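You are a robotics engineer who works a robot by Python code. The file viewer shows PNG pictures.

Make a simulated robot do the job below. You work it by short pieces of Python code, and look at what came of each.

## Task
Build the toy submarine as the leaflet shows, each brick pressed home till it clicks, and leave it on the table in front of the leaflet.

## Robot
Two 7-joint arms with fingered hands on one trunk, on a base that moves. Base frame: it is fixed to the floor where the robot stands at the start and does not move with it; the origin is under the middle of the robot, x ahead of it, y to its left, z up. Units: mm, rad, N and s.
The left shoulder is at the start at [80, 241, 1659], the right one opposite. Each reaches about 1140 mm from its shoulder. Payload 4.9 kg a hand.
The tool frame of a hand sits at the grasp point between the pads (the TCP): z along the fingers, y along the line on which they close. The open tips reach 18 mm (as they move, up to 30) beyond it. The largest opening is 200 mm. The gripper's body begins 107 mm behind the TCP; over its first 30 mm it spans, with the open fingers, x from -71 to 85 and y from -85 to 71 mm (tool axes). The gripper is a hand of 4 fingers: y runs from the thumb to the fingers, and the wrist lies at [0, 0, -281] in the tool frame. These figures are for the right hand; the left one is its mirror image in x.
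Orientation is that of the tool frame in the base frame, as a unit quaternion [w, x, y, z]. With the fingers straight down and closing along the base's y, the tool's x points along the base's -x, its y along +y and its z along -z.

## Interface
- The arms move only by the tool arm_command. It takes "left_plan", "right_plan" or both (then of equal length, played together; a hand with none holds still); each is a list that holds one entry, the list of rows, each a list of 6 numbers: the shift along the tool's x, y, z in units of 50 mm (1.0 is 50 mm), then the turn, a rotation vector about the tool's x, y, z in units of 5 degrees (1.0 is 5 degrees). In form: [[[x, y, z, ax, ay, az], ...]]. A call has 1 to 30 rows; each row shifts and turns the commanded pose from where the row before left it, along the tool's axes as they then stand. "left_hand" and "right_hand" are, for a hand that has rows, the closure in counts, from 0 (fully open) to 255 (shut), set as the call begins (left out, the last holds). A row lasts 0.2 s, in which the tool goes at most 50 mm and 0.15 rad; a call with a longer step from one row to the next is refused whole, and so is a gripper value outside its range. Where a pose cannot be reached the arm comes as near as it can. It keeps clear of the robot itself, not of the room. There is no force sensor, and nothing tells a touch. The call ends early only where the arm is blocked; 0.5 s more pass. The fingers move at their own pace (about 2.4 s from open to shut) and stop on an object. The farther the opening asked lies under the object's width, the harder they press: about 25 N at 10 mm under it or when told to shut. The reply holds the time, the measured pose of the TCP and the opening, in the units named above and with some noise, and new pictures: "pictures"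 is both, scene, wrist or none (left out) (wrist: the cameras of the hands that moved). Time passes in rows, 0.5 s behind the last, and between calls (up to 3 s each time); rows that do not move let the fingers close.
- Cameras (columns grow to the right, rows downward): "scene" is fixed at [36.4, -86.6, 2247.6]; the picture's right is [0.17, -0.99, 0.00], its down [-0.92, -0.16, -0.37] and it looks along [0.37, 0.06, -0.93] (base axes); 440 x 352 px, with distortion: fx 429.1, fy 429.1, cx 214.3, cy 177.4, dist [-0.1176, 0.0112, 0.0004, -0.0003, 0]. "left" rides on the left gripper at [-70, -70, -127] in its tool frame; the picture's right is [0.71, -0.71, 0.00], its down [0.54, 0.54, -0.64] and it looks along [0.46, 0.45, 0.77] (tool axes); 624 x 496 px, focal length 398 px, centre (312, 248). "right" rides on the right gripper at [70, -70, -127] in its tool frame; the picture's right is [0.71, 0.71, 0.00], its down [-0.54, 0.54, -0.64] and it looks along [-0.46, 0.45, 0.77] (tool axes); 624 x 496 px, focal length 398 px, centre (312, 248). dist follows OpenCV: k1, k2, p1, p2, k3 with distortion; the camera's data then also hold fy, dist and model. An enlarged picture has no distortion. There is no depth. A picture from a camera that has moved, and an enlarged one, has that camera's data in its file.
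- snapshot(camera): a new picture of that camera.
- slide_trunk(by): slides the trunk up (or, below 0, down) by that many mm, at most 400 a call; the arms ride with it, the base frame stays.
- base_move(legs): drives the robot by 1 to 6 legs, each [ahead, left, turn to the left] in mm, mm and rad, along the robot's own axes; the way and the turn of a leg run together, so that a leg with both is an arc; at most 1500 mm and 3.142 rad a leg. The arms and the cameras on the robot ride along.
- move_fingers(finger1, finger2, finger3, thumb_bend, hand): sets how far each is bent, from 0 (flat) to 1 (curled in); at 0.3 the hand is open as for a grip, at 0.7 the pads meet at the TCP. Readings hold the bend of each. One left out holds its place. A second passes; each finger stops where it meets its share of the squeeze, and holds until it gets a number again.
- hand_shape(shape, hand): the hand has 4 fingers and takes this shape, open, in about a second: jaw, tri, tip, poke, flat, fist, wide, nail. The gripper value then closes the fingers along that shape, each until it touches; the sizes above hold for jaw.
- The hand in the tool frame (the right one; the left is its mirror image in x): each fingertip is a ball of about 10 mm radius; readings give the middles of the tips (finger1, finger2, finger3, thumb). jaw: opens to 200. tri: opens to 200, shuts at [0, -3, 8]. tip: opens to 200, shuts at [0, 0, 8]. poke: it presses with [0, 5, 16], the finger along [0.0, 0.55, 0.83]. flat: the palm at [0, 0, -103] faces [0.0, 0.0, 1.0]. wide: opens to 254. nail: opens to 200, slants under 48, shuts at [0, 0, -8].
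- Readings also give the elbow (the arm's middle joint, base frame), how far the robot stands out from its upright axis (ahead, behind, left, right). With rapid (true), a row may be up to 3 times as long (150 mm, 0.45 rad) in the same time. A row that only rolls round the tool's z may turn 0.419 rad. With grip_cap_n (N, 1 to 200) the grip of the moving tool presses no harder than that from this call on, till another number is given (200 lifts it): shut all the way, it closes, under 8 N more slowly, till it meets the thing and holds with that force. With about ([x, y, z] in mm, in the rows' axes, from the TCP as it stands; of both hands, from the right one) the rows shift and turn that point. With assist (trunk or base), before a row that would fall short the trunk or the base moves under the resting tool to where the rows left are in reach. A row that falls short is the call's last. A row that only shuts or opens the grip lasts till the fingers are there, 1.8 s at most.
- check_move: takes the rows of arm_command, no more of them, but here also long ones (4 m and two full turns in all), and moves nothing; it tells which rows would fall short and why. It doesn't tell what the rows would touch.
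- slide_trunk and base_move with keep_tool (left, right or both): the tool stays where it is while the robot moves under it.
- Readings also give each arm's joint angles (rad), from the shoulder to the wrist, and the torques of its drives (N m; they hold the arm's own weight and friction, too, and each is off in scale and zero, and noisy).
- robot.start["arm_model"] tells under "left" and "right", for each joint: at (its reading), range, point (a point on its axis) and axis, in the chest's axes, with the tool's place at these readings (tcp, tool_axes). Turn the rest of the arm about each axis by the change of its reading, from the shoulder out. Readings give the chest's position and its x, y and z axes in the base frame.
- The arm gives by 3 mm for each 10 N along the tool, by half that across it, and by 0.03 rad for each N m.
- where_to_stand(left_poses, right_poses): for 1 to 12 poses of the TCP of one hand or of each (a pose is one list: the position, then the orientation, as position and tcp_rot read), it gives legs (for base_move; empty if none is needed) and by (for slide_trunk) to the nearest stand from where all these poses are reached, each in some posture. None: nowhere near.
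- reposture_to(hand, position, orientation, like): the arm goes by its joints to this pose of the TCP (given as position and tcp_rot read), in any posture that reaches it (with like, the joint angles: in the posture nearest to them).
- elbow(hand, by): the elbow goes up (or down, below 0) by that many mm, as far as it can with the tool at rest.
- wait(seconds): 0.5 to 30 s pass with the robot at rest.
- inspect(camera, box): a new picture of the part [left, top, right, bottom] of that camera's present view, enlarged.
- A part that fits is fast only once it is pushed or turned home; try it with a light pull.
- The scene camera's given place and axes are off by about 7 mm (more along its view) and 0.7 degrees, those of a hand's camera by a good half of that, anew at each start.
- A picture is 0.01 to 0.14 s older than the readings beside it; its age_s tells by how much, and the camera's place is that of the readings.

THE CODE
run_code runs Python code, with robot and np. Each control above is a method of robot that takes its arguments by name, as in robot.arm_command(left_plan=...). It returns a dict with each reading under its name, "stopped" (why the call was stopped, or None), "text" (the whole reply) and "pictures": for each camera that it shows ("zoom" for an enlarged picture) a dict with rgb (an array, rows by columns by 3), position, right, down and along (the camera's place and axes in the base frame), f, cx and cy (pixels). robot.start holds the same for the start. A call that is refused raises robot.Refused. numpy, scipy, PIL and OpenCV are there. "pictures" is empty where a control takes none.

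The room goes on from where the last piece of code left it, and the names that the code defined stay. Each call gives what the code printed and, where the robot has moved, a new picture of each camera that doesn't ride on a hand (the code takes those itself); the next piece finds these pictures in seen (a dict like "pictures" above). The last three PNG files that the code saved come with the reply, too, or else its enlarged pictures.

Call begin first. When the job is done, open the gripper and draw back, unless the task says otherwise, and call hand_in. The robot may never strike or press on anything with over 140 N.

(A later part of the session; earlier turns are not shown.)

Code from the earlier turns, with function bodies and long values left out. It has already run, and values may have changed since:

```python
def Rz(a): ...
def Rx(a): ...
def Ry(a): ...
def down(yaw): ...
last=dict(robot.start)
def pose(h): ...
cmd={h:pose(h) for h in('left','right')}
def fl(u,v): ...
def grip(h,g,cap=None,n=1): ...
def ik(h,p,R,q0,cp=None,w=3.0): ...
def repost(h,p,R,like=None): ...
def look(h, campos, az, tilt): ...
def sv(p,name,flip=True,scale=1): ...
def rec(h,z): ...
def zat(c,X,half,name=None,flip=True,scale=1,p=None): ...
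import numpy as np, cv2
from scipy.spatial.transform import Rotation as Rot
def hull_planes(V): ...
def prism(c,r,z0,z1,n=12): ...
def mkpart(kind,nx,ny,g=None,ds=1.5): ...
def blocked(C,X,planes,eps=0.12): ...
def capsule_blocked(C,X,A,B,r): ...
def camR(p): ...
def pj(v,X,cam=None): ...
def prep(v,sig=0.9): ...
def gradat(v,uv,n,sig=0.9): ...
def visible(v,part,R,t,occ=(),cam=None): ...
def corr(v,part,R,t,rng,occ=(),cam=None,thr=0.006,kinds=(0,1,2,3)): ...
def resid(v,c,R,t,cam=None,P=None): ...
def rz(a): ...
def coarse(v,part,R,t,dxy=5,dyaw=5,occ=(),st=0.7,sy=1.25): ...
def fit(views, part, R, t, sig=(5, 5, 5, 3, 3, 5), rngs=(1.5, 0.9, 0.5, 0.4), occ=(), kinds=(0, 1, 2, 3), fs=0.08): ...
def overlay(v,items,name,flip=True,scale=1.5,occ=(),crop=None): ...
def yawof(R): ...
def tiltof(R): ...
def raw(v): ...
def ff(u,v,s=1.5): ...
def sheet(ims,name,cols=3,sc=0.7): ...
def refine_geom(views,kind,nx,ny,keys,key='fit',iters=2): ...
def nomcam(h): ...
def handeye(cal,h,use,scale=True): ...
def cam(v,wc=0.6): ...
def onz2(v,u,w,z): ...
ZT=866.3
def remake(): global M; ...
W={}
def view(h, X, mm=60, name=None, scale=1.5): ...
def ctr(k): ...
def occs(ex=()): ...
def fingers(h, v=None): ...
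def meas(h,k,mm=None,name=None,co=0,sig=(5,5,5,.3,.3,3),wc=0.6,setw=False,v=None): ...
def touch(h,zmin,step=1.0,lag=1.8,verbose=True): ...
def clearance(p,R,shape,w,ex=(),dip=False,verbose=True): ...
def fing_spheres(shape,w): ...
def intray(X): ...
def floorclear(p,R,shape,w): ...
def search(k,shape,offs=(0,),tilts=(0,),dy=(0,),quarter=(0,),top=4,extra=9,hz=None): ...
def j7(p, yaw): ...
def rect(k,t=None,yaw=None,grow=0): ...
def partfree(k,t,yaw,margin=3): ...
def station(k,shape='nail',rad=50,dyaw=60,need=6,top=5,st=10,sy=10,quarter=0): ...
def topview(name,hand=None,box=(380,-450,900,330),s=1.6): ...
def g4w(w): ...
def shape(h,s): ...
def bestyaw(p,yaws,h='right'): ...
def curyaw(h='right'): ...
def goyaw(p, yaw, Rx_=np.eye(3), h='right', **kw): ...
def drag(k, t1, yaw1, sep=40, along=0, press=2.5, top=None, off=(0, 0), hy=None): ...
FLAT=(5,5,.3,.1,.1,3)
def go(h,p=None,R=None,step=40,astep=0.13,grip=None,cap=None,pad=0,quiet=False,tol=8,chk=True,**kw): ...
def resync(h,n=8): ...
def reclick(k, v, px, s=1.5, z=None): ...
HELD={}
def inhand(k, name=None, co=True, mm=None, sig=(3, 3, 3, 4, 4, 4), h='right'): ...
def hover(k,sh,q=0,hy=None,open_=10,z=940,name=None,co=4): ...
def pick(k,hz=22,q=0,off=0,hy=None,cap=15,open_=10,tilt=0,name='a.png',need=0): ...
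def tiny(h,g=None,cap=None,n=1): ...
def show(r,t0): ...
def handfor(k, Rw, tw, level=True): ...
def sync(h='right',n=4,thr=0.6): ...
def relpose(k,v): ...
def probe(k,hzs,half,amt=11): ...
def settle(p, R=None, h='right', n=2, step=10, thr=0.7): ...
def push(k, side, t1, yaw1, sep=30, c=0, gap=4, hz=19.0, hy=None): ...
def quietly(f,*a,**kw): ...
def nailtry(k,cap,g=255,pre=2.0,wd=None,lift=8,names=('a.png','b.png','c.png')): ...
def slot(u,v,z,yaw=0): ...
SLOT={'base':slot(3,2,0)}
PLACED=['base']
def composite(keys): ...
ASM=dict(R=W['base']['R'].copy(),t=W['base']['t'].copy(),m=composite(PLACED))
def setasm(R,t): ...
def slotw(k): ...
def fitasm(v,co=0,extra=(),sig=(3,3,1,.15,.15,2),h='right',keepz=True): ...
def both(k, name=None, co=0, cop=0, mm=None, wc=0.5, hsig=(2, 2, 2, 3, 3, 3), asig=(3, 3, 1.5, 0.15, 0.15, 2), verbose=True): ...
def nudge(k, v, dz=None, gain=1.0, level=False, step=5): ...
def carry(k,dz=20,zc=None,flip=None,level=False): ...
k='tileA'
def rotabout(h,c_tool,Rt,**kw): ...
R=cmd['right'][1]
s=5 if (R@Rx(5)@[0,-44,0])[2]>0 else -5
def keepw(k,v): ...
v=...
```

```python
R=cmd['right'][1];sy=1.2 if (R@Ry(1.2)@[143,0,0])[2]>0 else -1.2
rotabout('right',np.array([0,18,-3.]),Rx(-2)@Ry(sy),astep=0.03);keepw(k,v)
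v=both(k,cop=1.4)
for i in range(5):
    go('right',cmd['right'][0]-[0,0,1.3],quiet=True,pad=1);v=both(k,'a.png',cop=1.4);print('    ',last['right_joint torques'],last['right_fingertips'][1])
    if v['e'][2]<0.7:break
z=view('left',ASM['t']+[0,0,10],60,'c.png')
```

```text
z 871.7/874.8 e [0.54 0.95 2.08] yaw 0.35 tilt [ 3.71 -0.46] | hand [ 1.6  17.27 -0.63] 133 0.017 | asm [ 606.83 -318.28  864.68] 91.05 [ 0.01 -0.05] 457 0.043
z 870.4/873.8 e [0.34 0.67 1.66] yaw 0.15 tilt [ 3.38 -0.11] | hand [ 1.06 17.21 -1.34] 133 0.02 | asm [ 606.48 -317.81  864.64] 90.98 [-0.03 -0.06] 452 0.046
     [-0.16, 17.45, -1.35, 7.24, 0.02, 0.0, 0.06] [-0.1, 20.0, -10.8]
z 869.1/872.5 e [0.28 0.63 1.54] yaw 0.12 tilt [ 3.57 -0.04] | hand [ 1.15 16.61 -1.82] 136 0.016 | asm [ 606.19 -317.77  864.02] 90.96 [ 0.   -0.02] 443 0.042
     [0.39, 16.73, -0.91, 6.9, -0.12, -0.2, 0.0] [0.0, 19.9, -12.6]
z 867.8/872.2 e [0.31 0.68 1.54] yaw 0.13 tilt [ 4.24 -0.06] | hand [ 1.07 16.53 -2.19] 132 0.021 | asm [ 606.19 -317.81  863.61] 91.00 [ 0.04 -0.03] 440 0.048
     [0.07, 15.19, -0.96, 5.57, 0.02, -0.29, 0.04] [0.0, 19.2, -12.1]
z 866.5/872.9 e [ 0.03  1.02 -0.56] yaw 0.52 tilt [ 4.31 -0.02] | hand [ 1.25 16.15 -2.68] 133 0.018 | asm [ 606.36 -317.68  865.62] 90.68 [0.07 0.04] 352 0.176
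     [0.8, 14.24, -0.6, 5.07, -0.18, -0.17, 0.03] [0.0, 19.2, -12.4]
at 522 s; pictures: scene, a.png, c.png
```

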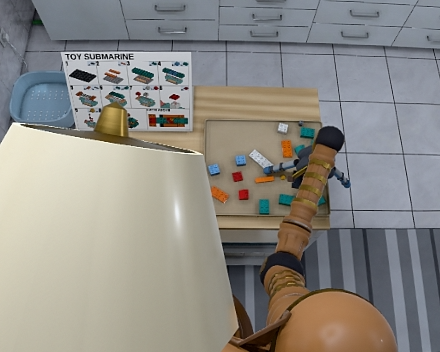

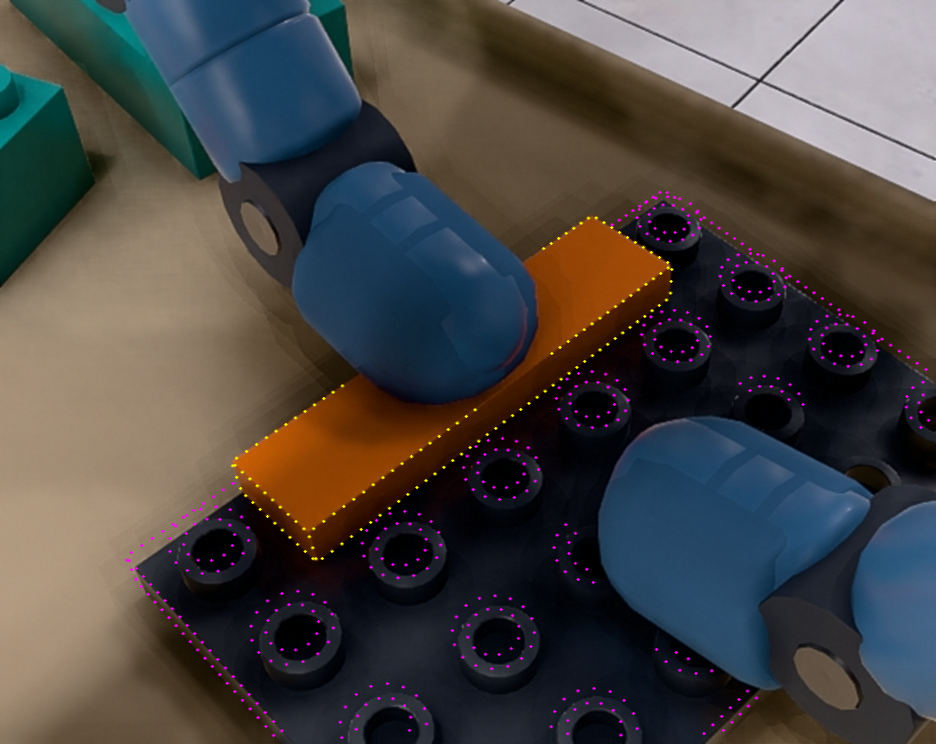

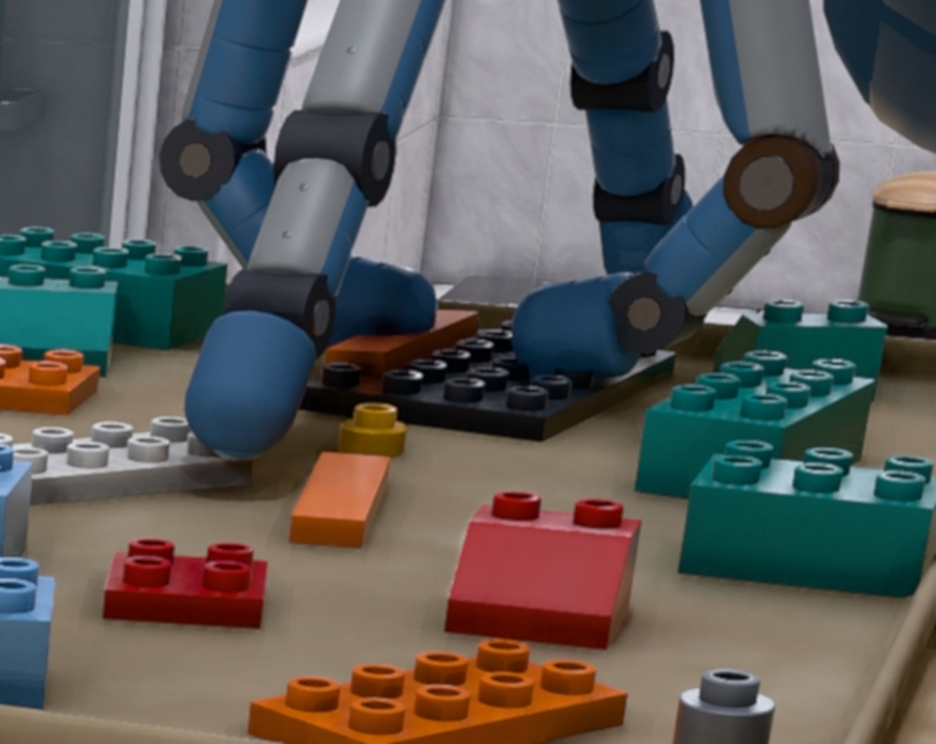

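```python
v=both(k,wc=0,co=2)
p,R=cmd['right'];Rl=down(curyaw());Rt=R.T@Rl@Ry(sy)
go('right',p+[0,0,4.5],quiet=True,pad=1)
rotabout('right',np.array([0,18,-3.]),Rt,astep=0.03);keepw(k,v);t0=last['time_s']
v=both(k,wc=0,cop=1.4,co=2);show(last,t0)
for wd in (36,47):
    r=tiny('right',g4w(wd),2,n=4);show(r,t0);v=both(k,'a.png',wc=0,cop=4,co=4)
z=view('left',ASM['t']+[0,0,10],60,'c.png')
```

```text
z 866.5/872.9 e [0.37 0.77 1.66] yaw 0.22 tilt [ 4.34 -0.17] | hand [ 1.29 16.11 -2.74] 134 0.016 | asm [ 606.07 -318.69  866.45] 91.00 [-0.05 -0.05] 437 0.045
z 870.1/874.1 e [0.59 1.76 2.93] yaw -0.23 tilt [4.45 0.42] | hand [ 1.56 16.24 -2.15] 127 0.048 | asm [ 606.37 -318.28  867.05] 91.04 [-0.01 -0.03] 446 0.044
  t 0.0 w 29.0 f2 (20.3 -10.9) th (-20.6 -11.3) f1 (140 -8) z 874.1
  t 1.7 w 40.1 f2 (28.4 -9.0) th (-26.3 -10.1) f1 (137 -7) z 874.6
z 870.1/874.6 e [0.56 1.03 1.91] yaw 0.42 tilt [ 4.2  -0.65] | hand [ 1.11 16.25 -0.67] 147 0.015 | asm [ 606.98 -318.4   866.63] 91.07 [ 0.03 -0.04] 456 0.045
  t 3.1 w 48.5 f2 (33.9 -7.6) th (-32.4 -10.0) f1 (145 -13) z 874.3
z 870.1/874.3 e [0.42 0.8  1.59] yaw 0.27 tilt [ 4.09 -0.41] | hand [ 1.   18.04 -0.91] 150 0.016 | asm [ 606.18 -318.17  866.69] 91.09 [-0.01  0.01] 525 0.034
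at 527 s; pictures: scene, a.png, c.png
```

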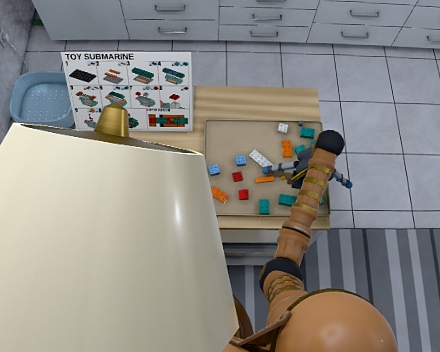

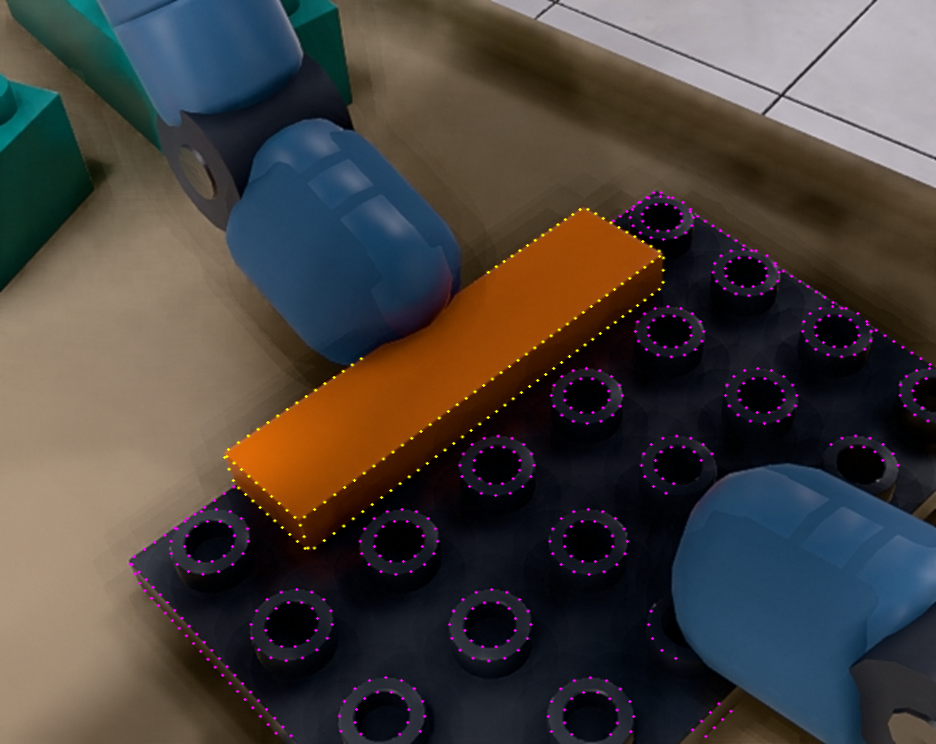

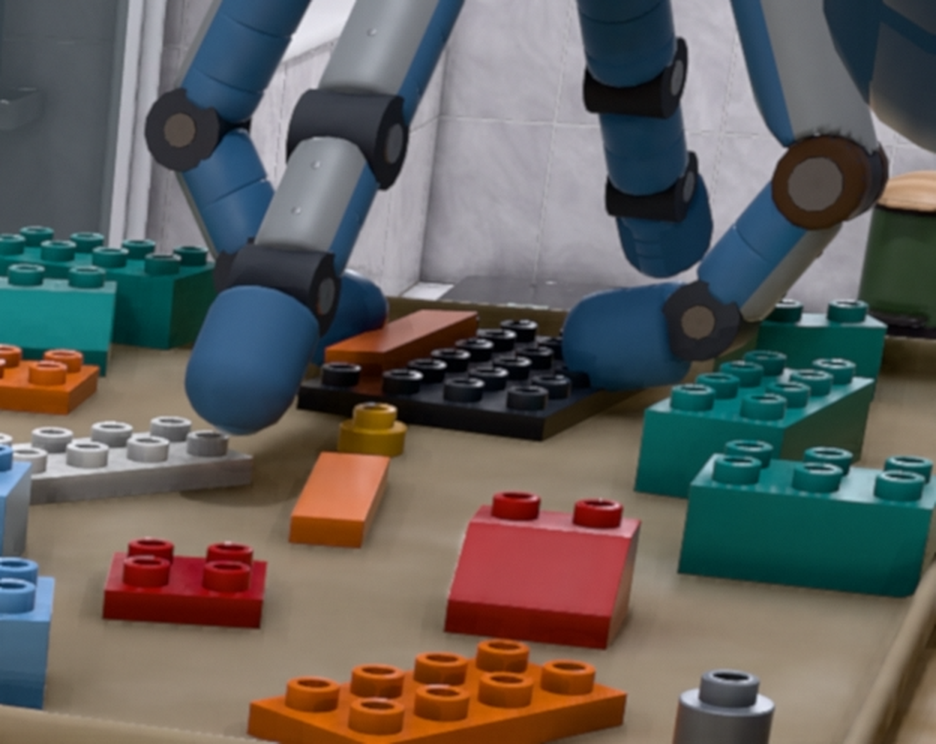

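```python
r=tiny('right',g4w(54),2,n=3)
p=cmd['right'][0];go('right',p+[0,0,12],step=4,quiet=True);v=both(k,wc=0,cop=0) if False else None
go('right',p+[0,0,65],down(curyaw()),step=15,quiet=True);HELD.clear()
def seat(k,name=None,v=None,mm=62,wc=0.2,co=2,verbose=True,guess=None):
    # pose of a part lying on the assembly, relative to its slot
    m=M[W[k]['ty']];v=cam(v or view('right',slotw(k)[1]+[0,0,m['h']/2],mm),wc)
    others=[q for q in PLACED if q!=k];keep=ASM['m'];ASM['m']=composite(others) if k in PLACED else keep
    Rs,ts=slotw(k);Ra,ta,i2=fitasm(v,co,[('p',m,Rs,ts)],(3,3,2,.15,.15,2));am=ASM['m'];ASM['m']=keep
    Rs,ts=Ra@SLOT[k][0],ta+Ra@SLOT[k][1];oc=fingers(v['h'],v)+[('p',am,Ra,ta)];rnd=m['kind'] in('round','rplate');best=None
    for g in ([0,2,3.5] if guess is None else [guess]):
        Rw,tw,i1=fit([v],m,Rs,ts+[0,0,g],sig=(.6,.6,3,3,3,.01 if rnd else 1),occ=oc,rngs=(1.5,1,.6,.4))
        sc=i1['n']/(1+8*i1['med'])
        if best is None or sc>best[0]:best=(sc,Rw,tw,i1)
    _,Rw,tw,i1=best;e=Ra.T@(tw-ts);Rr=Ra.T@Rw@SLOT[k][0].T
    if verbose:print(k,'z %.1f/%.1f'%(cmd['right'][0][2],pose('right')[0][2]),'e',e,'yaw %.2f'%yawof(Rr),'tilt',tiltof(Rr),i1['n'],i1['med'],'| asm',ta,'%.2f'%yawof(Ra),tiltof(Ra),i2['n'],i2['med'])
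    if name:overlay(v,[(m,Rw,tw),(am,Ra,ta)],name,occ=oc+[('p',m,Rw,tw)])
    v['e']=e;v['tl']=tiltof(Rr);return v
shape('right','tip');ts=slotw(k)[1]
goyaw([ts[0],ts[1],940],bestyaw(ts,[0.9,180.9]),grip=g4w(12),cap=2,pad=5)
v=seat(k,'a.png')
clearance(ts+[0,0,6.4+15],cmd['right'][1],'tip',12,ex=[k,'base'],dip=True)
```

```text
right at [ 628.2 -318.7  938.7] err [-2.  -1.  -1.3] rot err [-0.34 -0.    0.25] w 10.6
tileA z 940.0/938.7 e [ 0.62 -0.41  2.44] yaw -0.30 tilt [ 4.39 -0.7 ] 164 0.038 | asm [ 608.72 -319.19  866.62] 91.11 [ 0.02 -0.07] 426 0.037
  clear: [('t24b', -1.7, (128, 0)), ('t23a', 4.7, (128, 0)), ('t24c', 12.4, (-128, 0)), ('rim3', 17.7, (-128, 0))]
at 535 s; pictures: scene, a.png
```

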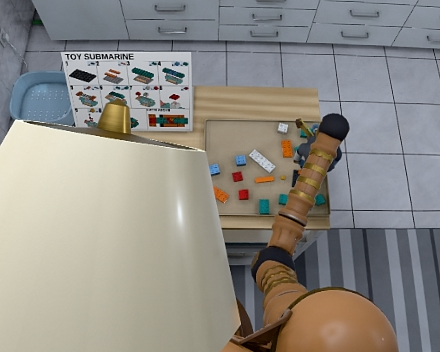

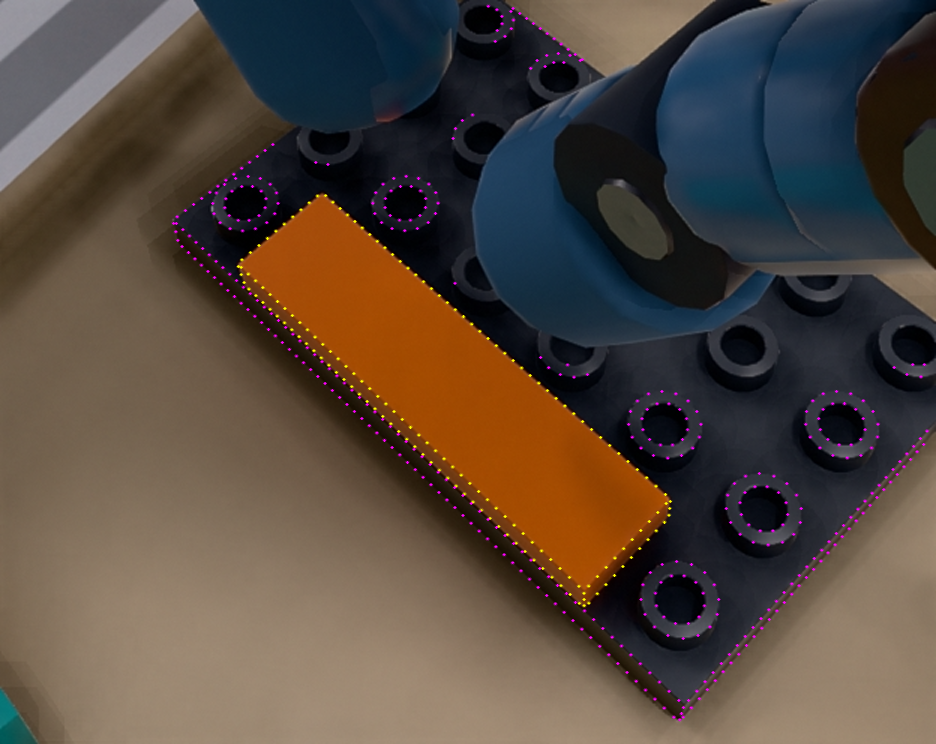

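```python
def pressat(k,X,R=None,maxlag=12,step=1.5,name='a.png',stop=0.9,first=4,mm=55):
    # X: point on the part's top; fingertips reach 18 below the TCP
    R=cmd['right'][1] if R is None else R;p=np.array(X)-R[:,2]*18
    settle(p+[0,0,first+4],R);go('right',p+[0,0,first],quiet=True);z=p[2]+first
    for i in range(25):
        z-=step;go('right',[p[0],p[1],z],quiet=True,pad=1);lag=pose('right')[0][2]-z
        if z<p[2]+1.5:
            v=seat(k,name,wc=0,mm=mm,co=1.4);print('     lag %.1f'%lag,last['right_joint torques'][1],last['right_joint torques'][3],last['right_fingertips'][0])
            if lag>maxlag or (v['e'][2]<stop and lag>4):break
    return v
tiny('right',g4w(12),1,n=2)
ts=slotw(k)[1];R=down(curyaw());R=R@Ry(1.5 if (R@Ry(1.5)@[143,0,0])[2]*(R@[143,0,0])[0]>0 else -1.5)
v=pressat(k,ts+[-1.0,0,6.4],R)
z=view('left',ASM['t']+[0,0,10],60,'c.png')
```

```text
tileA z 898.0/898.2 e [ 0.16 -0.08  1.1 ] yaw -0.23 tilt [ 3.46 -0.43] 72 0.017 | asm [ 608.59 -318.56  866.45] 91.12 [0.04 0.06] 406 0.036
     lag 0.2 22.75 11.9 [145.5, 0.0, -12.9]
tileA z 896.5/897.5 e [0.11 0.05 0.39] yaw -0.34 tilt [ 0.11 -0.45] 53 0.009 | asm [ 608.81 -318.74  866.58] 91.10 [0.02 0.05] 389 0.037
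     lag 1.0 22.3 11.41 [145.5, 0.0, -12.9]
tileA z 895.0/897.0 e [-0.   -0.03  0.35] yaw 0.24 tilt [-1.25  1.02] 48 0.022 | asm [ 608.83 -318.66  866.52] 91.09 [0.01 0.01] 390 0.035
     lag 2.0 21.0 10.57 [145.5, 0.0, -12.9]
tileA z 893.5/896.3 e [ 0.07 -0.02 -0.03] yaw -0.10 tilt [-0.52 -0.12] 46 0.011 | asm [ 608.42 -318.19  866.51] 91.10 [-0.01 -0.01] 382 0.033
     lag 2.8 19.83 9.77 [145.5, 0.0, -12.9]
tileA z 892.0/896.0 e [ 0.03 -0.08  0.14] yaw -0.27 tilt [-0.31 -0.43] 41 0.017 | asm [ 608.26 -318.09  866.62] 91.13 [-0.01 -0.02] 393 0.038
     lag 4.0 17.51 8.45 [145.5, 0.0, -12.9]
at 542 s; pictures: scene, a.png, c.png
```

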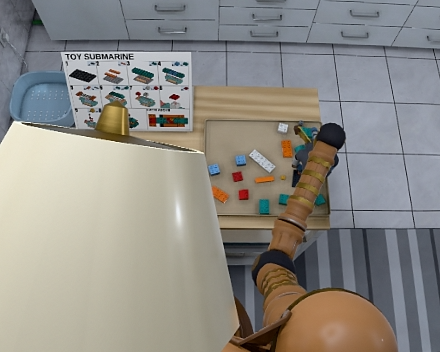

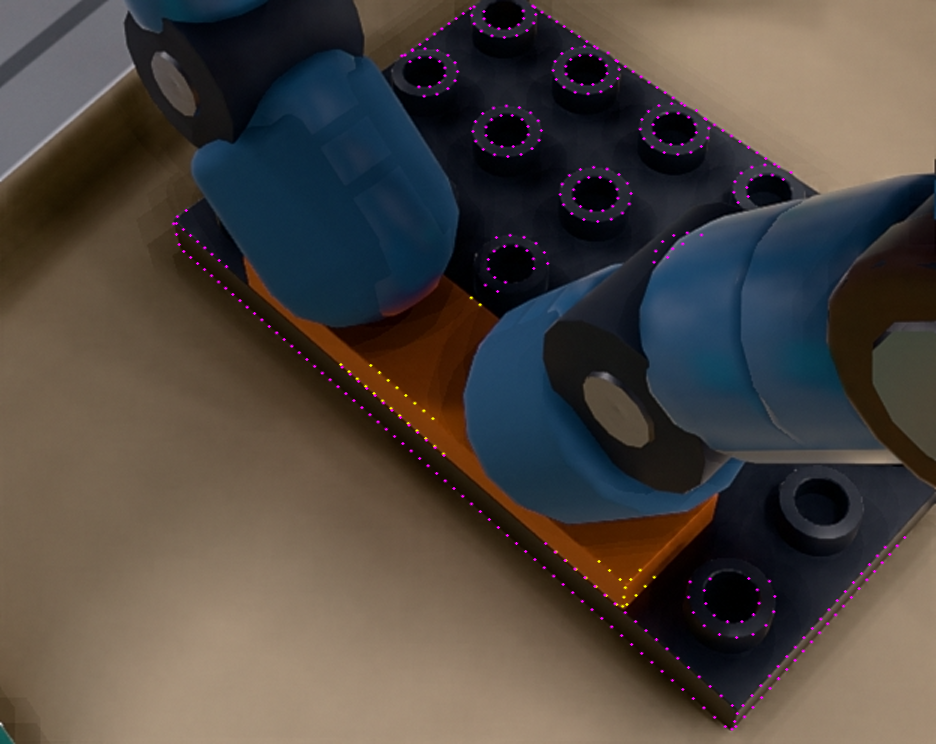

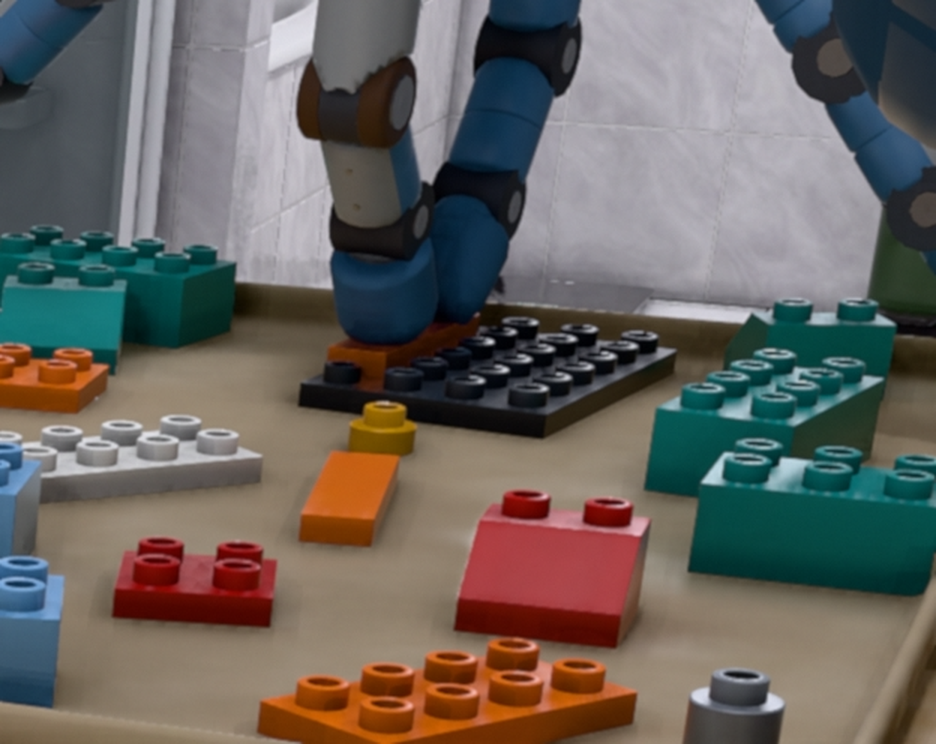

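```python
p=cmd['right'][0];go('right',p-[0,0,5],step=2,pad=2);print(last['right_joint torques'])
go('right',p+[0,0,48],step=8,pad=1,grip=g4w(70))
v=seat(k,'a.png');PLACED.append(k);ASM['m']=composite(PLACED);setasm(ASM['R'],ASM['t'])
z=view('left',ASM['t']+[0,0,10],60,'c.png')
r=search('tileB','nail',offs=range(-9,10,3),tilts=range(-4,5,1),hz=2.5)
topview('b.png')
```

```text
!! off by [0.66 0.33 8.84]
right at [ 631.9 -318.4  895.8] err [0.7 0.3 8.8] rot err [ 0.22 -0.22  0.13] w 13.2
[-0.63, 13.59, -1.71, 3.77, 0.49, 0.51, 0.11]
right at [ 630.3 -318.9  940.1] err [-0.9 -0.2  0.1] rot err [ 0.1  -0.22  0.13] w 72.1
tileA z 940.0/940.1 e [ 0.56 -0.5   1.74] yaw -0.18 tilt [ 0.23 -0.53] 159 0.032 | asm [ 608.04 -317.81  865.99] 91.12 [ 0. -0.] 630 0.037
tileB c 0.8 q 0 off -9 tilt -3 dyaw 0  clear: [('wpl', 0.8, (0, 47)), ('tileA', 2.3, (-143, 0)), ('oplA', 4.6, (143, 0)), ('base', 5.7, (-143, 0))]
tileB c -0.2 q 0 off -9 tilt -2 dyaw 0  clear: [('tileA', -0.2, (-143, 0)), ('wpl', 0.7, (0, 47)), ('base', 3.2, (-143, 0)), ('oplA', 5.3, (143, 0))]
tileB c -0.9 q 0 off -6 tilt -2 dyaw 0  clear: [('wpl', -0.9, (0, 47)), ('tileA', -0.2, (-143, 0)), ('base', 3.2, (-143, 0)), ('oplA', 7.2, (143, 0))]
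tileB c -0.8 q 0 off -6 tilt -3 dyaw 0  clear: [('wpl', -0.8, (0, 47)), ('tileA', 2.3, (-143, 0)), ('base', 5.7, (-143, 0)), ('oplA', 6.5, (143, 0))]
at 545 s; pictures: scene, a.png, c.png, b.png
```

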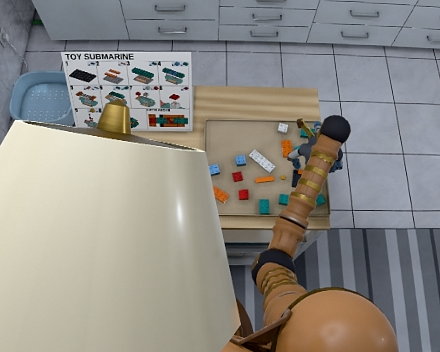

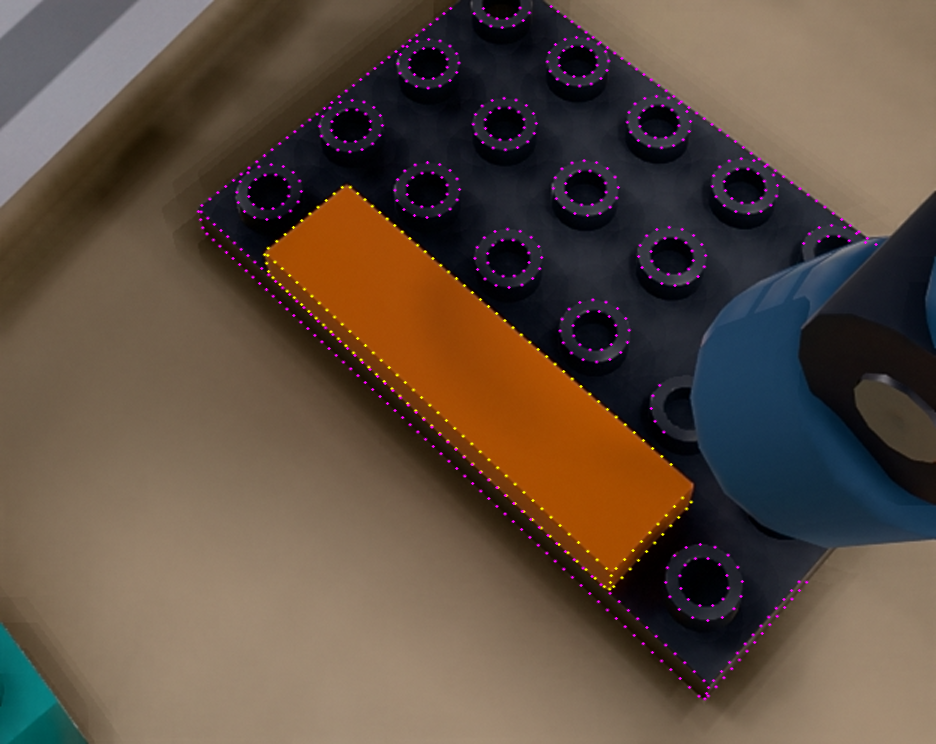

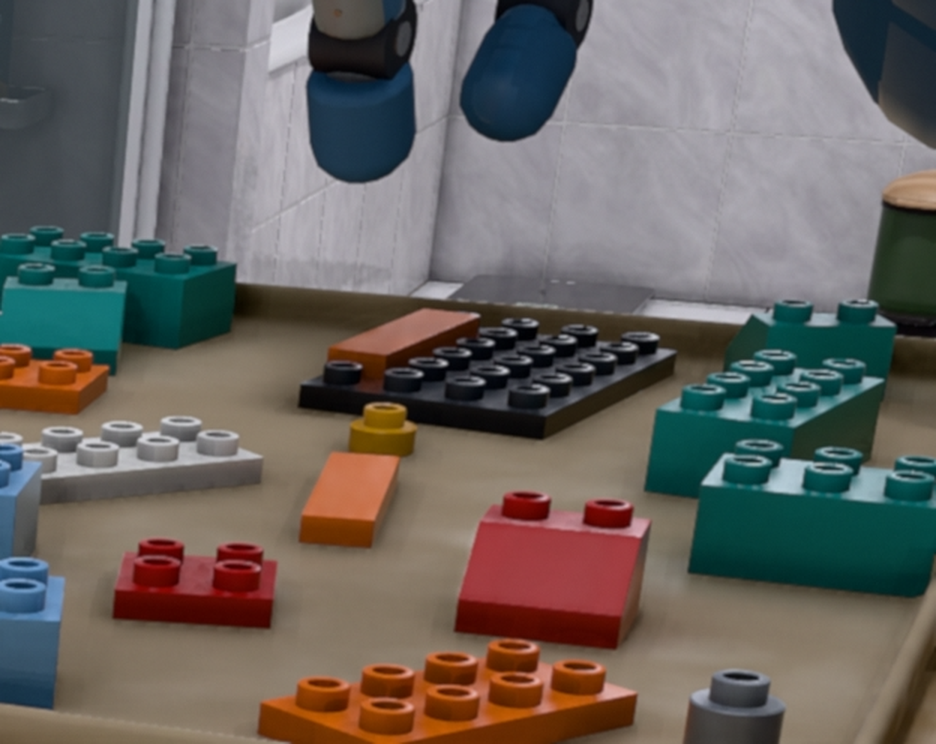

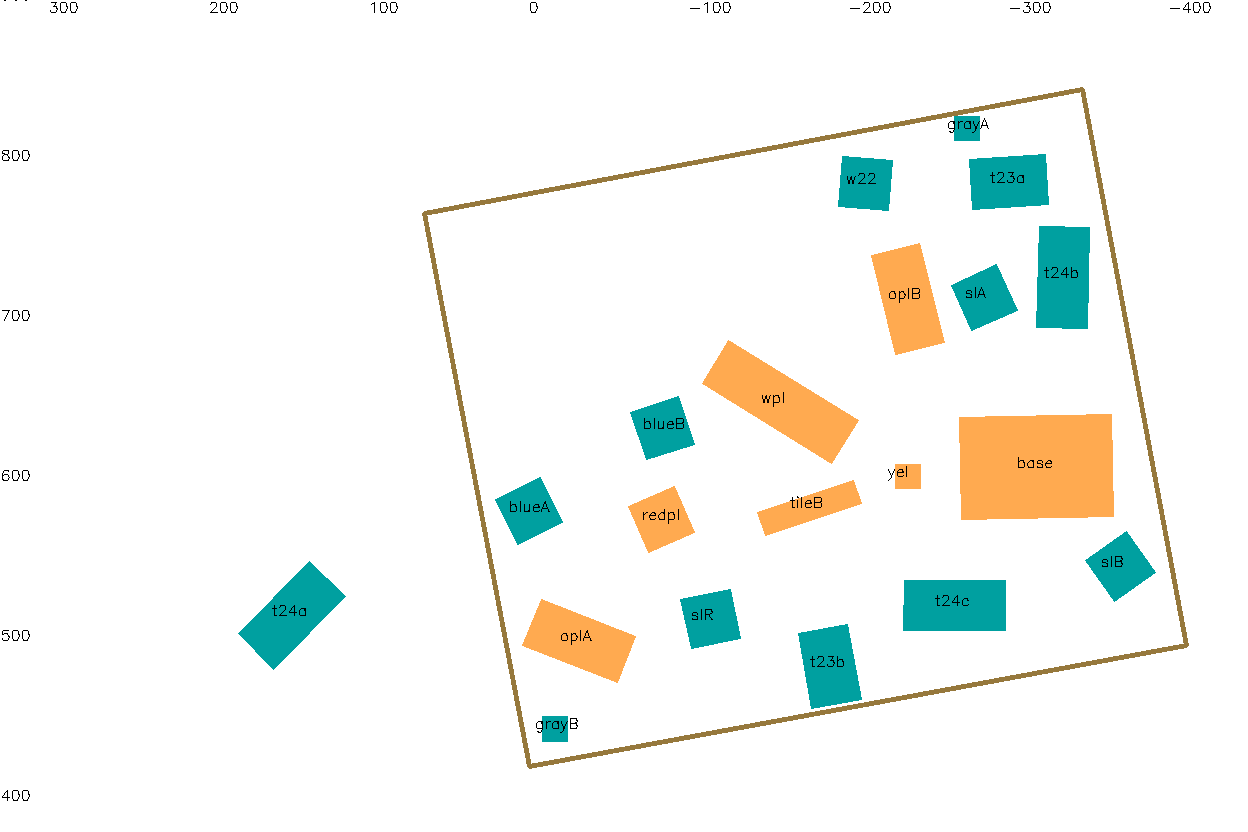

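```python
def seat(k,name=None,v=None,mm=62,wc=0.2,co=2,verbose=True,guess=None,lat=0.03):
    m=M[W[k]['ty']];v=cam(v or view('right',slotw(k)[1]+[0,0,m['h']/2],mm),wc)
    others=[q for q in PLACED if q!=k];keep=ASM['m'];ASM['m']=composite(others) if k in PLACED else keep
    Rs,ts=slotw(k);Ra,ta,i2=fitasm(v,co,[('p',m,Rs,ts)],(3,3,2,.15,.15,2));am=ASM['m'];ASM['m']=keep
    Rs,ts=Ra@SLOT[k][0],ta+Ra@SLOT[k][1];oc=fingers(v['h'],v)+[('p',am,Ra,ta)];rnd=m['kind'] in('round','rplate');best=None
    for g in ([0,1.8,3.5] if guess is None else [guess]):
        Rw,tw,i1=fit([v],m,Rs,ts+[0,0,g],sig=(lat,lat,3,3,3,.01 if rnd else .5),occ=oc,rngs=(1.5,1,.6,.4),fs=0.12)
        sc=i1['n']/(1+8*i1['med'])
        if best is None or sc>best[0]:best=(sc,Rw,tw,i1)
    _,Rw,tw,i1=best;e=Ra.T@(tw-ts);Rr=Ra.T@Rw@SLOT[k][0].T
    if verbose:print(k,'z %.1f/%.1f'%(cmd['right'][0][2],pose('right')[0][2]),'e',e,'yaw %.2f'%yawof(Rr),'tilt',tiltof(Rr),i1['n'],i1['med'],'| asm',ta,'%.2f'%yawof(Ra),tiltof(Ra),i2['n'],i2['med'])
    if name:overlay(v,[(m,Rw,tw),(am,Ra,ta)],name,occ=oc+[('p',m,Rw,tw)])
    v['e']=e;v['tl']=tiltof(Rr);return v
v=seat('tileA',v=v)
W['tileB'].update(t=np.array([583,-175.7,ZT]),R=rz(-71.55))
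o=station('tileB',rad=30,dyaw=50,need=3.5,st=5,sy=5,top=10)
```

```text
tileA z 940.0/940.1 e [0.01 0.   0.29] yaw 0.19 tilt [0.47 0.72] 159 0.073 | asm [ 608.04 -317.81  865.99] 91.12 [ 0. -0.] 630 0.037
tileB -5 -5 25  clear: [('slR', 3.8, (128, 0)), ('t24c', 5.1, (0, -58)), ('slA', 6.3, (-143, 0)), ('oplA', 7.1, (143, 0))]
tileB -10 0 25  clear: [('oplA', 4.6, (143, 0)), ('t24c', 9.9, (0, -58)), ('slA', 9.9, (-143, 0)), ('slR', 10.3, (128, 0))]
tileB -10 -5 25  clear: [('t24c', 5.1, (0, -58)), ('slR', 6.0, (128, 0)), ('oplA', 8.8, (143, 0)), ('slA', 11.0, (-143, 0))]
tileB -15 0 25  clear: [('oplA', 6.2, (143, 0)), ('base', 6.3, (-128, 0)), ('t24c', 9.8, (0, -58)), ('tileA', 12.9, (-128, 0))]
tileB -15 -5 25  clear: [('t24c', 5.1, (0, -58)), ('base', 6.2, (-128, 0)), ('slR', 9.2, (128, 0)), ('tileA', 9.7, (-128, 0))]
tileB -15 0 30  clear: [('oplB', 5.2, (-143, 0)), ('t24c', 6.5, (0, -58)), ('slA', 7.3, (-143, 0)), ('rim3', 10.5, (143, 0))]
tileB -20 0 30  clear: [('rim3', 6.2, (143, 0)), ('t24c', 6.5, (0, -58)), ('oplB', 8.8, (-143, 0)), ('base', 10.9, (-128, 0))]
tileB -20 5 30  clear: [('oplB', 6.8, (-143, 0)), ('rim3', 7.0, (143, 0)), ('t23b', 11.0, (0, -58)), ('t24c', 11.3, (0, -58))]
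tileB -20 10 30  clear: [('oplB', 5.6, (-143, 0)), ('rim3', 7.8, (143, 0)), ('t23b', 8.1, (0, -58)), ('oplA', 12.3, (143, 0))]
tileB -20 15 30  clear: [('oplB', 4.6, (-143, 0)), ('t23b', 6.3, (0, -58)), ('rim3', 8.6, (143, 0)), ('oplA', 9.5, (143, 0))]
at 545 s; pictures: none, as the robot has not moved
```

```python
def push(k,side,t1,yaw1,sep=30,c=0,gap=3,hz=18.8,hy=None,need=-1.5,remeasure=True):
    w=W[k];m=M[w['ty']];t1=np.r_[t1[:2],w['t'][2]]
    half=m['a'] if side%180==0 else m['b'];rt=10.5 if m['h']<10 else 11.5;sink=3 if m['h']<10 else 0.5
    def at(t,y,g):return t+rz(y+side)@[half+rt+g,c,hz]
    y0=yawof(w['R']);t0=w['t'].copy();hy=hy if hy is not None else bestyaw(t0,[y0+side,y0+side+180]);p0=at(t0,y0,gap)
    cl=[clearance(at(t0+(t1-t0)*s,y0+(yaw1-y0)*s,gap*(s==0)),down(hy+(yaw1-y0)*s),'tip',sep-22,ex=[k]) for s in(0,.5,1)]
    assert min(cl)>need,'no room'
    if cmd['right'][0][2]<935:go('right',cmd['right'][0]*[1,1,0]+[0,0,940],quiet=True)
    shape('right','tip');goyaw([p0[0],p0[1],max(940,cmd['right'][0][2])],hy,grip=g4w(sep-22),cap=1,pad=4,quiet=True)
    settle(p0+[0,0,24])
    if remeasure:
        meas('right',k,co=3,sig=FLAT,setw=True);w['t'][2]=t1[2];hy+=yawof(w['R'])-y0;y0=yawof(w['R']);t0=w['t'].copy();p0=at(t0,y0,gap)
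    go('right',p0,down(hy),step=8,quiet=True);print('err',pose('right')[0]-p0)
    go('right',at(t0,y0,-sink),step=4,quiet=True)
    for s in(.25,.5,.75,1):go('right',at(t0+(t1-t0)*s,y0+(yaw1-y0)*s,-sink),down(hy+(yaw1-y0)*s),step=4,astep=0.04,quiet=True)
    pe=at(t1,yaw1,2.5);go('right',pe,quiet=True);go('right',[pe[0],pe[1],945],step=15,pad=1,quiet=True)
    w['t']=t1;w['R']=rz(yaw1);grip('right',g4w(90),n=4)
k='tileB'
push(k,90,[567,-176],-45,sep=48,c=2)
v=meas('right',k,co=7,sig=FLAT,setw=True,name='a.png')
search(k,'nail',hz=2.5,tilts=(-1,0,1));clearance(W[k]['t']+[0,0,2.5],down(yawof(W[k]['R'])),'nail',25,ex=[k],dip=True)
```

```text
clear: [('wpl', -8.5, (0, 25)), ('t23b', 2.4, (-143, 0)), ('rim3', 14.5, (-143, 0)), ('yel', 20.0, (0, 42))]
  clear: [('wpl', -2.7, (0, 25)), ('rim3', 13.9, (-143, 0)), ('redpl', 20.8, (0, -42)), ('t23b', 22.7, (-143, 0))]
  clear: [('wpl', 1.9, (0, 34)), ('slR', 8.9, (0, -42)), ('rim3', 14.8, (-143, 0)), ('t24c', 19.2, (-132, 0))]
Traceback (most recent call last):
  File "code85", line 20, in <module>
    push(k,90,[567,-176],-45,sep=48,c=2)
    ~~~~^^^^^^^^^^^^^^^^^^^^^^^^^^^^^^^^
  File "code85", line 8, in push
    assert min(cl)>need,'no room'
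           ^^^^^^^^^^^^
AssertionError: no room
at 545 s; pictures: none, as the robot has not moved
```

```python
push(k,90,[567,-178],-45,sep=25,c=17)
v=meas('right',k,co=7,sig=FLAT,setw=True,name='a.png')
search(k,'nail',hz=2.5,tilts=(-1,0,1));clearance(W[k]['t']+[0,0,2.5],down(yawof(W[k]['R'])),'nail',25,ex=[k],dip=True)
```

```text
clear: [('t23b', 1.6, (-143, 0)), ('wpl', 4.7, (0, 22)), ('rim3', 14.1, (-143, 0)), ('redpl', 22.2, (0, -30))]
  clear: [('t23b', 12.2, (-143, 0)), ('wpl', 13.8, (0, 22)), ('rim3', 14.0, (-143, 0)), ('redpl', 19.1, (0, -22))]
  clear: [('slR', 6.5, (0, -30)), ('rim3', 13.8, (-143, 0)), ('blueB', 18.3, (132, 0)), ('wpl', 21.7, (0, 30))]
<string>:114: RuntimeWarning: Mean of empty slice.
numpy/_core/_methods.py:136: RuntimeWarning: invalid value encountered in divide
  ret = um.true_divide(
Traceback (most recent call last):
  File "code86", line 2, in <module>
    push(k,90,[567,-178],-45,sep=25,c=17)
    ~~~~^^^^^^^^^^^^^^^^^^^^^^^^^^^^^^^^^
  File "code85", line 13, in push
    meas('right',k,co=3,sig=FLAT,setw=True);w['t'][2]=t1[2];hy+=yawof(w['R'])-y0;y0=yawof(w['R']);t0=w['t'].copy();p0=at(t0,y0,gap)
    ~~~~^^^^^^^^^^^^^^^^^^^^^^^^^^^^^^^^^^^
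  File "code28", line 21, in meas
    if co:R,t=coarse(v,m,R,t,co,0 if rnd else co*0.9,oc)
              ~~~~~~^^^^^^^^^^^^^^^^^^^^^^^^^^^^^^^^^^^^
IndexError: tuple index out of range
at 549 s; pictures: scene, 964_zoom.png
```

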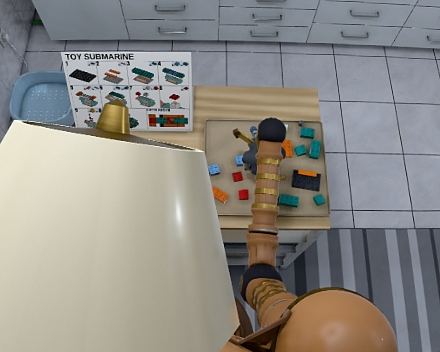

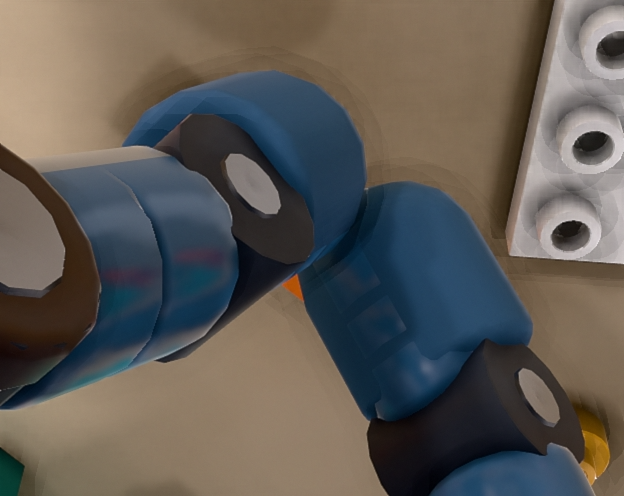

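```python
go('right',cmd['right'][0]*[1,1,0]+[0,0,965],grip=g4w(110),pad=7,quiet=True)
v=meas('right',k,co=3,sig=FLAT,setw=True);W[k]['t'][2]=ZT
push(k,90,[567,-178],-45,sep=25,c=17,remeasure=False)
v=meas('right',k,co=7,sig=FLAT,setw=True,name='a.png')
search(k,'nail',hz=2.5,tilts=(-1,0,1));clearance(W[k]['t']+[0,0,2.5],down(yawof(W[k]['R'])),'nail',25,ex=[k],dip=True)
```

```text
tileB [ 583.62 -175.54  866.53] yaw -71.59 tilt [-0.02  0.01] 165 0.034 [0.08 0.13 0.27]
  clear: [('t23b', 1.6, (-143, 0)), ('wpl', 4.3, (0, 22)), ('rim3', 14.2, (-143, 0)), ('redpl', 22.3, (0, -30))]
  clear: [('t23b', 12.1, (-143, 0)), ('wpl', 13.6, (0, 22)), ('rim3', 13.9, (-143, 0)), ('redpl', 19.0, (0, -22))]
  clear: [('slR', 6.5, (0, -30)), ('rim3', 13.8, (-143, 0)), ('blueB', 18.3, (132, 0)), ('wpl', 21.7, (0, 30))]
err [ 2.15  1.02 -1.3 ]
tileB [ 559.58 -176.35  866.42] yaw -53.75 tilt [-0.01  0.01] 117 0.031 [0.14 0.23 0.29]
tileB c -3.5 q 0 off 0 tilt 0 dyaw 0  clear: [('tileA', -3.5, (-143, 0)), ('oplA', -0.9, (143, 0)), ('base', -0.5, (-143, 0)), ('t23b', 3.0, (0, -58))]
tileB c -3.2 q 0 off 0 tilt -1 dyaw 0  clear: [('oplA', -3.2, (143, 0)), ('tileA', -1.4, (-143, 0)), ('base', 1.7, (-143, 0)), ('t23b', 2.6, (0, -58))]
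tileB c -5.2 q 0 off 0 tilt 1 dyaw 0  clear: [('tileA', -5.2, (-143, 0)), ('base', -2.6, (-143, 0)), ('oplA', 1.5, (143, 0)), ('t23b', 3.2, (0, -47))]
  clear: [('base', -11.0, (-128, 0)), ('tileA', -5.0, (-128, 0)), ('oplA', -0.9, (143, 0)), ('t23b', 3.0, (0, -58))]
at 569 s; pictures: scene, a.png
```

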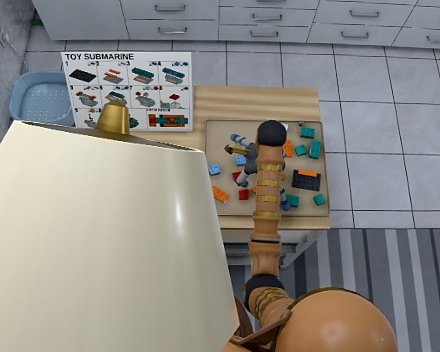

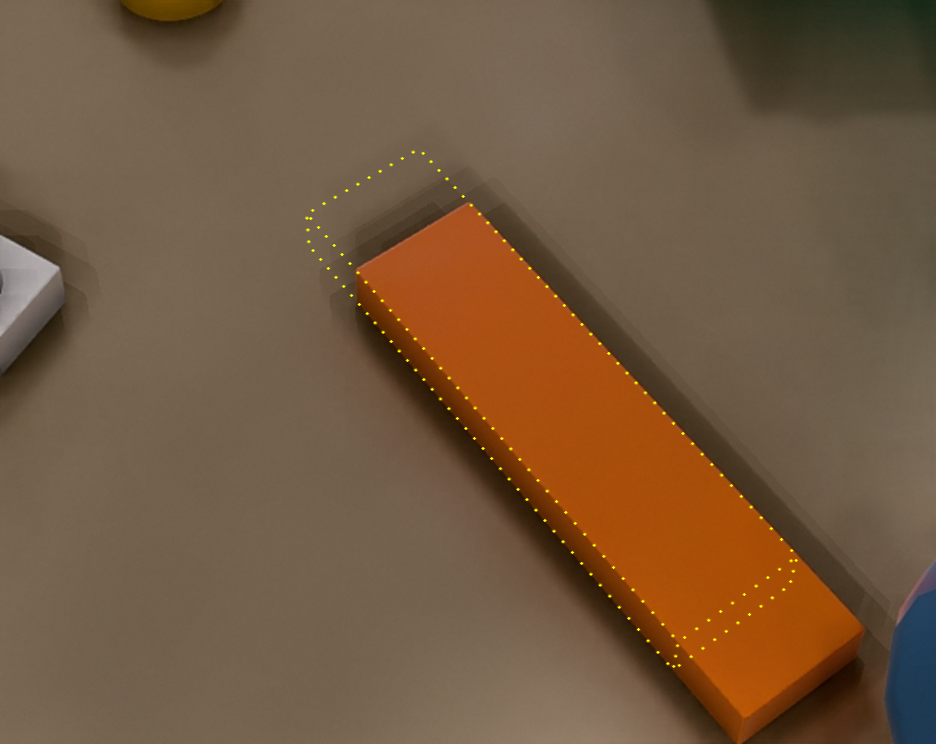

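```python
reclick(k,v,[(801,674),(413,236)])
v=meas('right',k,co=3,sig=FLAT,setw=True,v=v);W[k]['t'][2]=ZT
w=W[k];y0=yawof(w['R'])
for d in (3,6,9,12,15):
    for da in (6,9,12,15):
        t=w['t']+rz(y0+da/2)@[0,d,0]
        print(d,da,t,end='');clearance(t+[0,0,2.5],down(y0+da),'nail',25,ex=[k],dip=True)
```

```text
tileB [ 553.89 -168.52  866.54] yaw -53.74 tilt [-0.02  0.01] 155 0.036 [0.06 0.14 0.28]
3 6 [ 556.22 -166.62  866.3 ]  clear: [('base', -2.1, (-128, 0)), ('t23b', -0.4, (0, -58)), ('oplA', 5.2, (128, 0)), ('tileA', 7.8, (-143, 0))]
3 9 [ 556.17 -166.56  866.3 ]  clear: [('t23b', 1.8, (0, -58)), ('base', 4.3, (-128, 0)), ('rim3', 8.6, (143, 0)), ('oplA', 11.3, (128, 0))]
3 12 [ 556.12 -166.5   866.3 ]  clear: [('rim3', 3.9, (143, 0)), ('t23b', 4.3, (0, -58)), ('base', 10.9, (-128, 0)), ('oplB', 13.2, (-143, 0))]
3 15 [ 556.06 -166.44  866.3 ]  clear: [('rim3', 0.1, (143, 0)), ('t23b', 6.8, (0, -58)), ('oplB', 7.8, (-143, 0)), ('t24c', 14.2, (0, -58))]
6 6 [ 558.54 -164.72  866.3 ]  clear: [('t23b', -0.0, (0, -58)), ('base', 0.6, (-128, 0)), ('oplA', 2.6, (128, 0)), ('tileA', 10.7, (-143, 0))]
6 9 [ 558.44 -164.6   866.3 ]  clear: [('t23b', 2.1, (0, -58)), ('base', 7.2, (-128, 0)), ('oplA', 8.6, (128, 0)), ('rim3', 10.7, (143, 0))]
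6 12 [ 558.34 -164.48  866.3 ]  clear: [('t23b', 4.5, (0, -58)), ('rim3', 5.8, (143, 0)), ('oplB', 10.8, (-143, 0)), ('base', 13.9, (-128, 0))]
6 15 [ 558.23 -164.37  866.3 ]  clear: [('rim3', 1.6, (143, 0)), ('oplB', 5.6, (-143, 0)), ('t23b', 7.1, (0, -58)), ('t24c', 16.1, (0, -68))]
9 6 [ 560.86 -162.82  866.3 ]  clear: [('oplA', -0.0, (128, 0)), ('t23b', 1.2, (0, -58)), ('base', 3.5, (-128, 0)), ('tileA', 13.5, (-143, 0))]
9 9 [ 560.71 -162.64  866.3 ]  clear: [('t23b', 3.1, (0, -58)), ('oplA', 5.9, (128, 0)), ('base', 10.1, (-128, 0)), ('rim3', 13.0, (143, 0))]
9 12 [ 560.56 -162.47  866.3 ]  clear: [('t23b', 5.3, (0, -58)), ('rim3', 7.8, (143, 0)), ('oplB', 8.4, (-143, 0)), ('oplA', 12.1, (128, 0))]
9 15 [ 560.4  -162.29  866.3 ]  clear: [('rim3', 3.3, (143, 0)), ('oplB', 3.5, (-143, 0)), ('t23b', 7.8, (0, -58)), ('t24c', 17.4, (0, -68))]
12 6 [ 563.19 -160.93  866.3 ]  clear: [('oplA', -2.7, (128, 0)), ('t23b', 2.9, (0, -58)), ('base', 6.4, (-128, 0)), ('blueB', 14.3, (0, 68))]
12 9 [ 562.98 -160.69  866.3 ]  clear: [('oplA', 3.3, (128, 0)), ('t23b', 4.6, (0, -58)), ('oplB', 11.5, (-143, 0)), ('base', 13.1, (-128, 0))]
12 12 [ 562.78 -160.45  866.3 ]  clear: [('oplB', 6.2, (-143, 0)), ('t23b', 6.7, (0, -58)), ('oplA', 9.4, (128, 0)), ('rim3', 9.9, (143, 0))]
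12 15 [ 562.56 -160.22  866.3 ]  clear: [('oplB', 1.7, (-143, 0)), ('rim3', 5.1, (143, 0)), ('t23b', 8.9, (0, -58)), ('oplA', 15.6, (128, 0))]
15 6 [ 565.51 -159.03  866.3 ]  clear: [('oplA', -5.3, (128, 0)), ('t23b', 5.0, (0, -58)), ('base', 9.3, (-128, 0)), ('blueB', 12.5, (0, 58))]
15 9 [ 565.26 -158.73  866.3 ]  clear: [('oplA', 0.6, (128, 0)), ('t23b', 6.5, (0, -58)), ('oplB', 9.2, (-143, 0)), ('blueB', 12.4, (0, 58))]
15 12 [ 565.   -158.43  866.3 ]  clear: [('oplB', 4.1, (-143, 0)), ('oplA', 6.7, (128, 0)), ('t23b', 8.4, (0, -58)), ('rim3', 12.1, (143, 0))]
15 15 [ 564.73 -158.15  866.3 ]  clear: [('oplB', 0.1, (-143, 0)), ('rim3', 7.0, (143, 0)), ('t23b', 10.4, (0, -58)), ('oplA', 12.9, (128, 0))]
at 569 s; pictures: none, as the robot has not moved
```

```python
push(k,-90,[559,-164],-42.5,sep=25,c=15,hz=19.5,remeasure=False)
v=meas('right',k,co=9,sig=FLAT,setw=True,name='a.png')
search(k,'nail',hz=2.5,tilts=(-1,0,1));clearance(W[k]['t']+[0,0,2.5],down(yawof(W[k]['R'])),'nail',25,ex=[k],dip=True)
```

```text
clear: [('blueB', 10.2, (143, 0)), ('t23b', 14.2, (0, -30)), ('wpl', 15.1, (143, 0)), ('t24c', 19.6, (0, 22))]
  clear: [('blueB', 4.0, (143, 0)), ('wpl', 18.8, (143, 0)), ('t23b', 19.1, (0, -30)), ('yel', 23.5, (0, 30))]
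  clear: [('blueB', 3.5, (143, 0)), ('rim3', 17.3, (-143, 0)), ('t23b', 21.7, (0, -30)), ('yel', 22.2, (0, 30))]
err [0.91 1.14 0.1 ]
tileB [ 567.62 -169.53  866.54] yaw -48.79 tilt [-0.01 -0.01] 164 0.03 [0.04 0.09 0.28]
tileB c 2.1 q 0 off 0 tilt 1 dyaw 0  clear: [('oplA', 2.1, (143, 0)), ('t23b', 8.3, (0, -58)), ('base', 12.0, (-132, 0)), ('tileA', 12.8, (-143, 0))]
tileB c -0.2 q 0 off 0 tilt 0 dyaw 0  clear: [('oplA', -0.2, (143, 0)), ('t23b', 7.9, (0, -58)), ('base', 13.2, (-143, 0)), ('tileA', 13.2, (-143, 0))]
tileB c -2.3 q 0 off 0 tilt -1 dyaw 0  clear: [('oplA', -2.3, (143, 0)), ('t23b', 7.5, (0, -58)), ('tileA', 14.0, (-143, 0)), ('base', 14.1, (-143, 0))]
  clear: [('oplA', -0.2, (143, 0)), ('base', 2.7, (-128, 0)), ('t23b', 7.9, (0, -58)), ('tileA', 12.5, (-128, 0))]
at 581 s; pictures: scene, a.png
```

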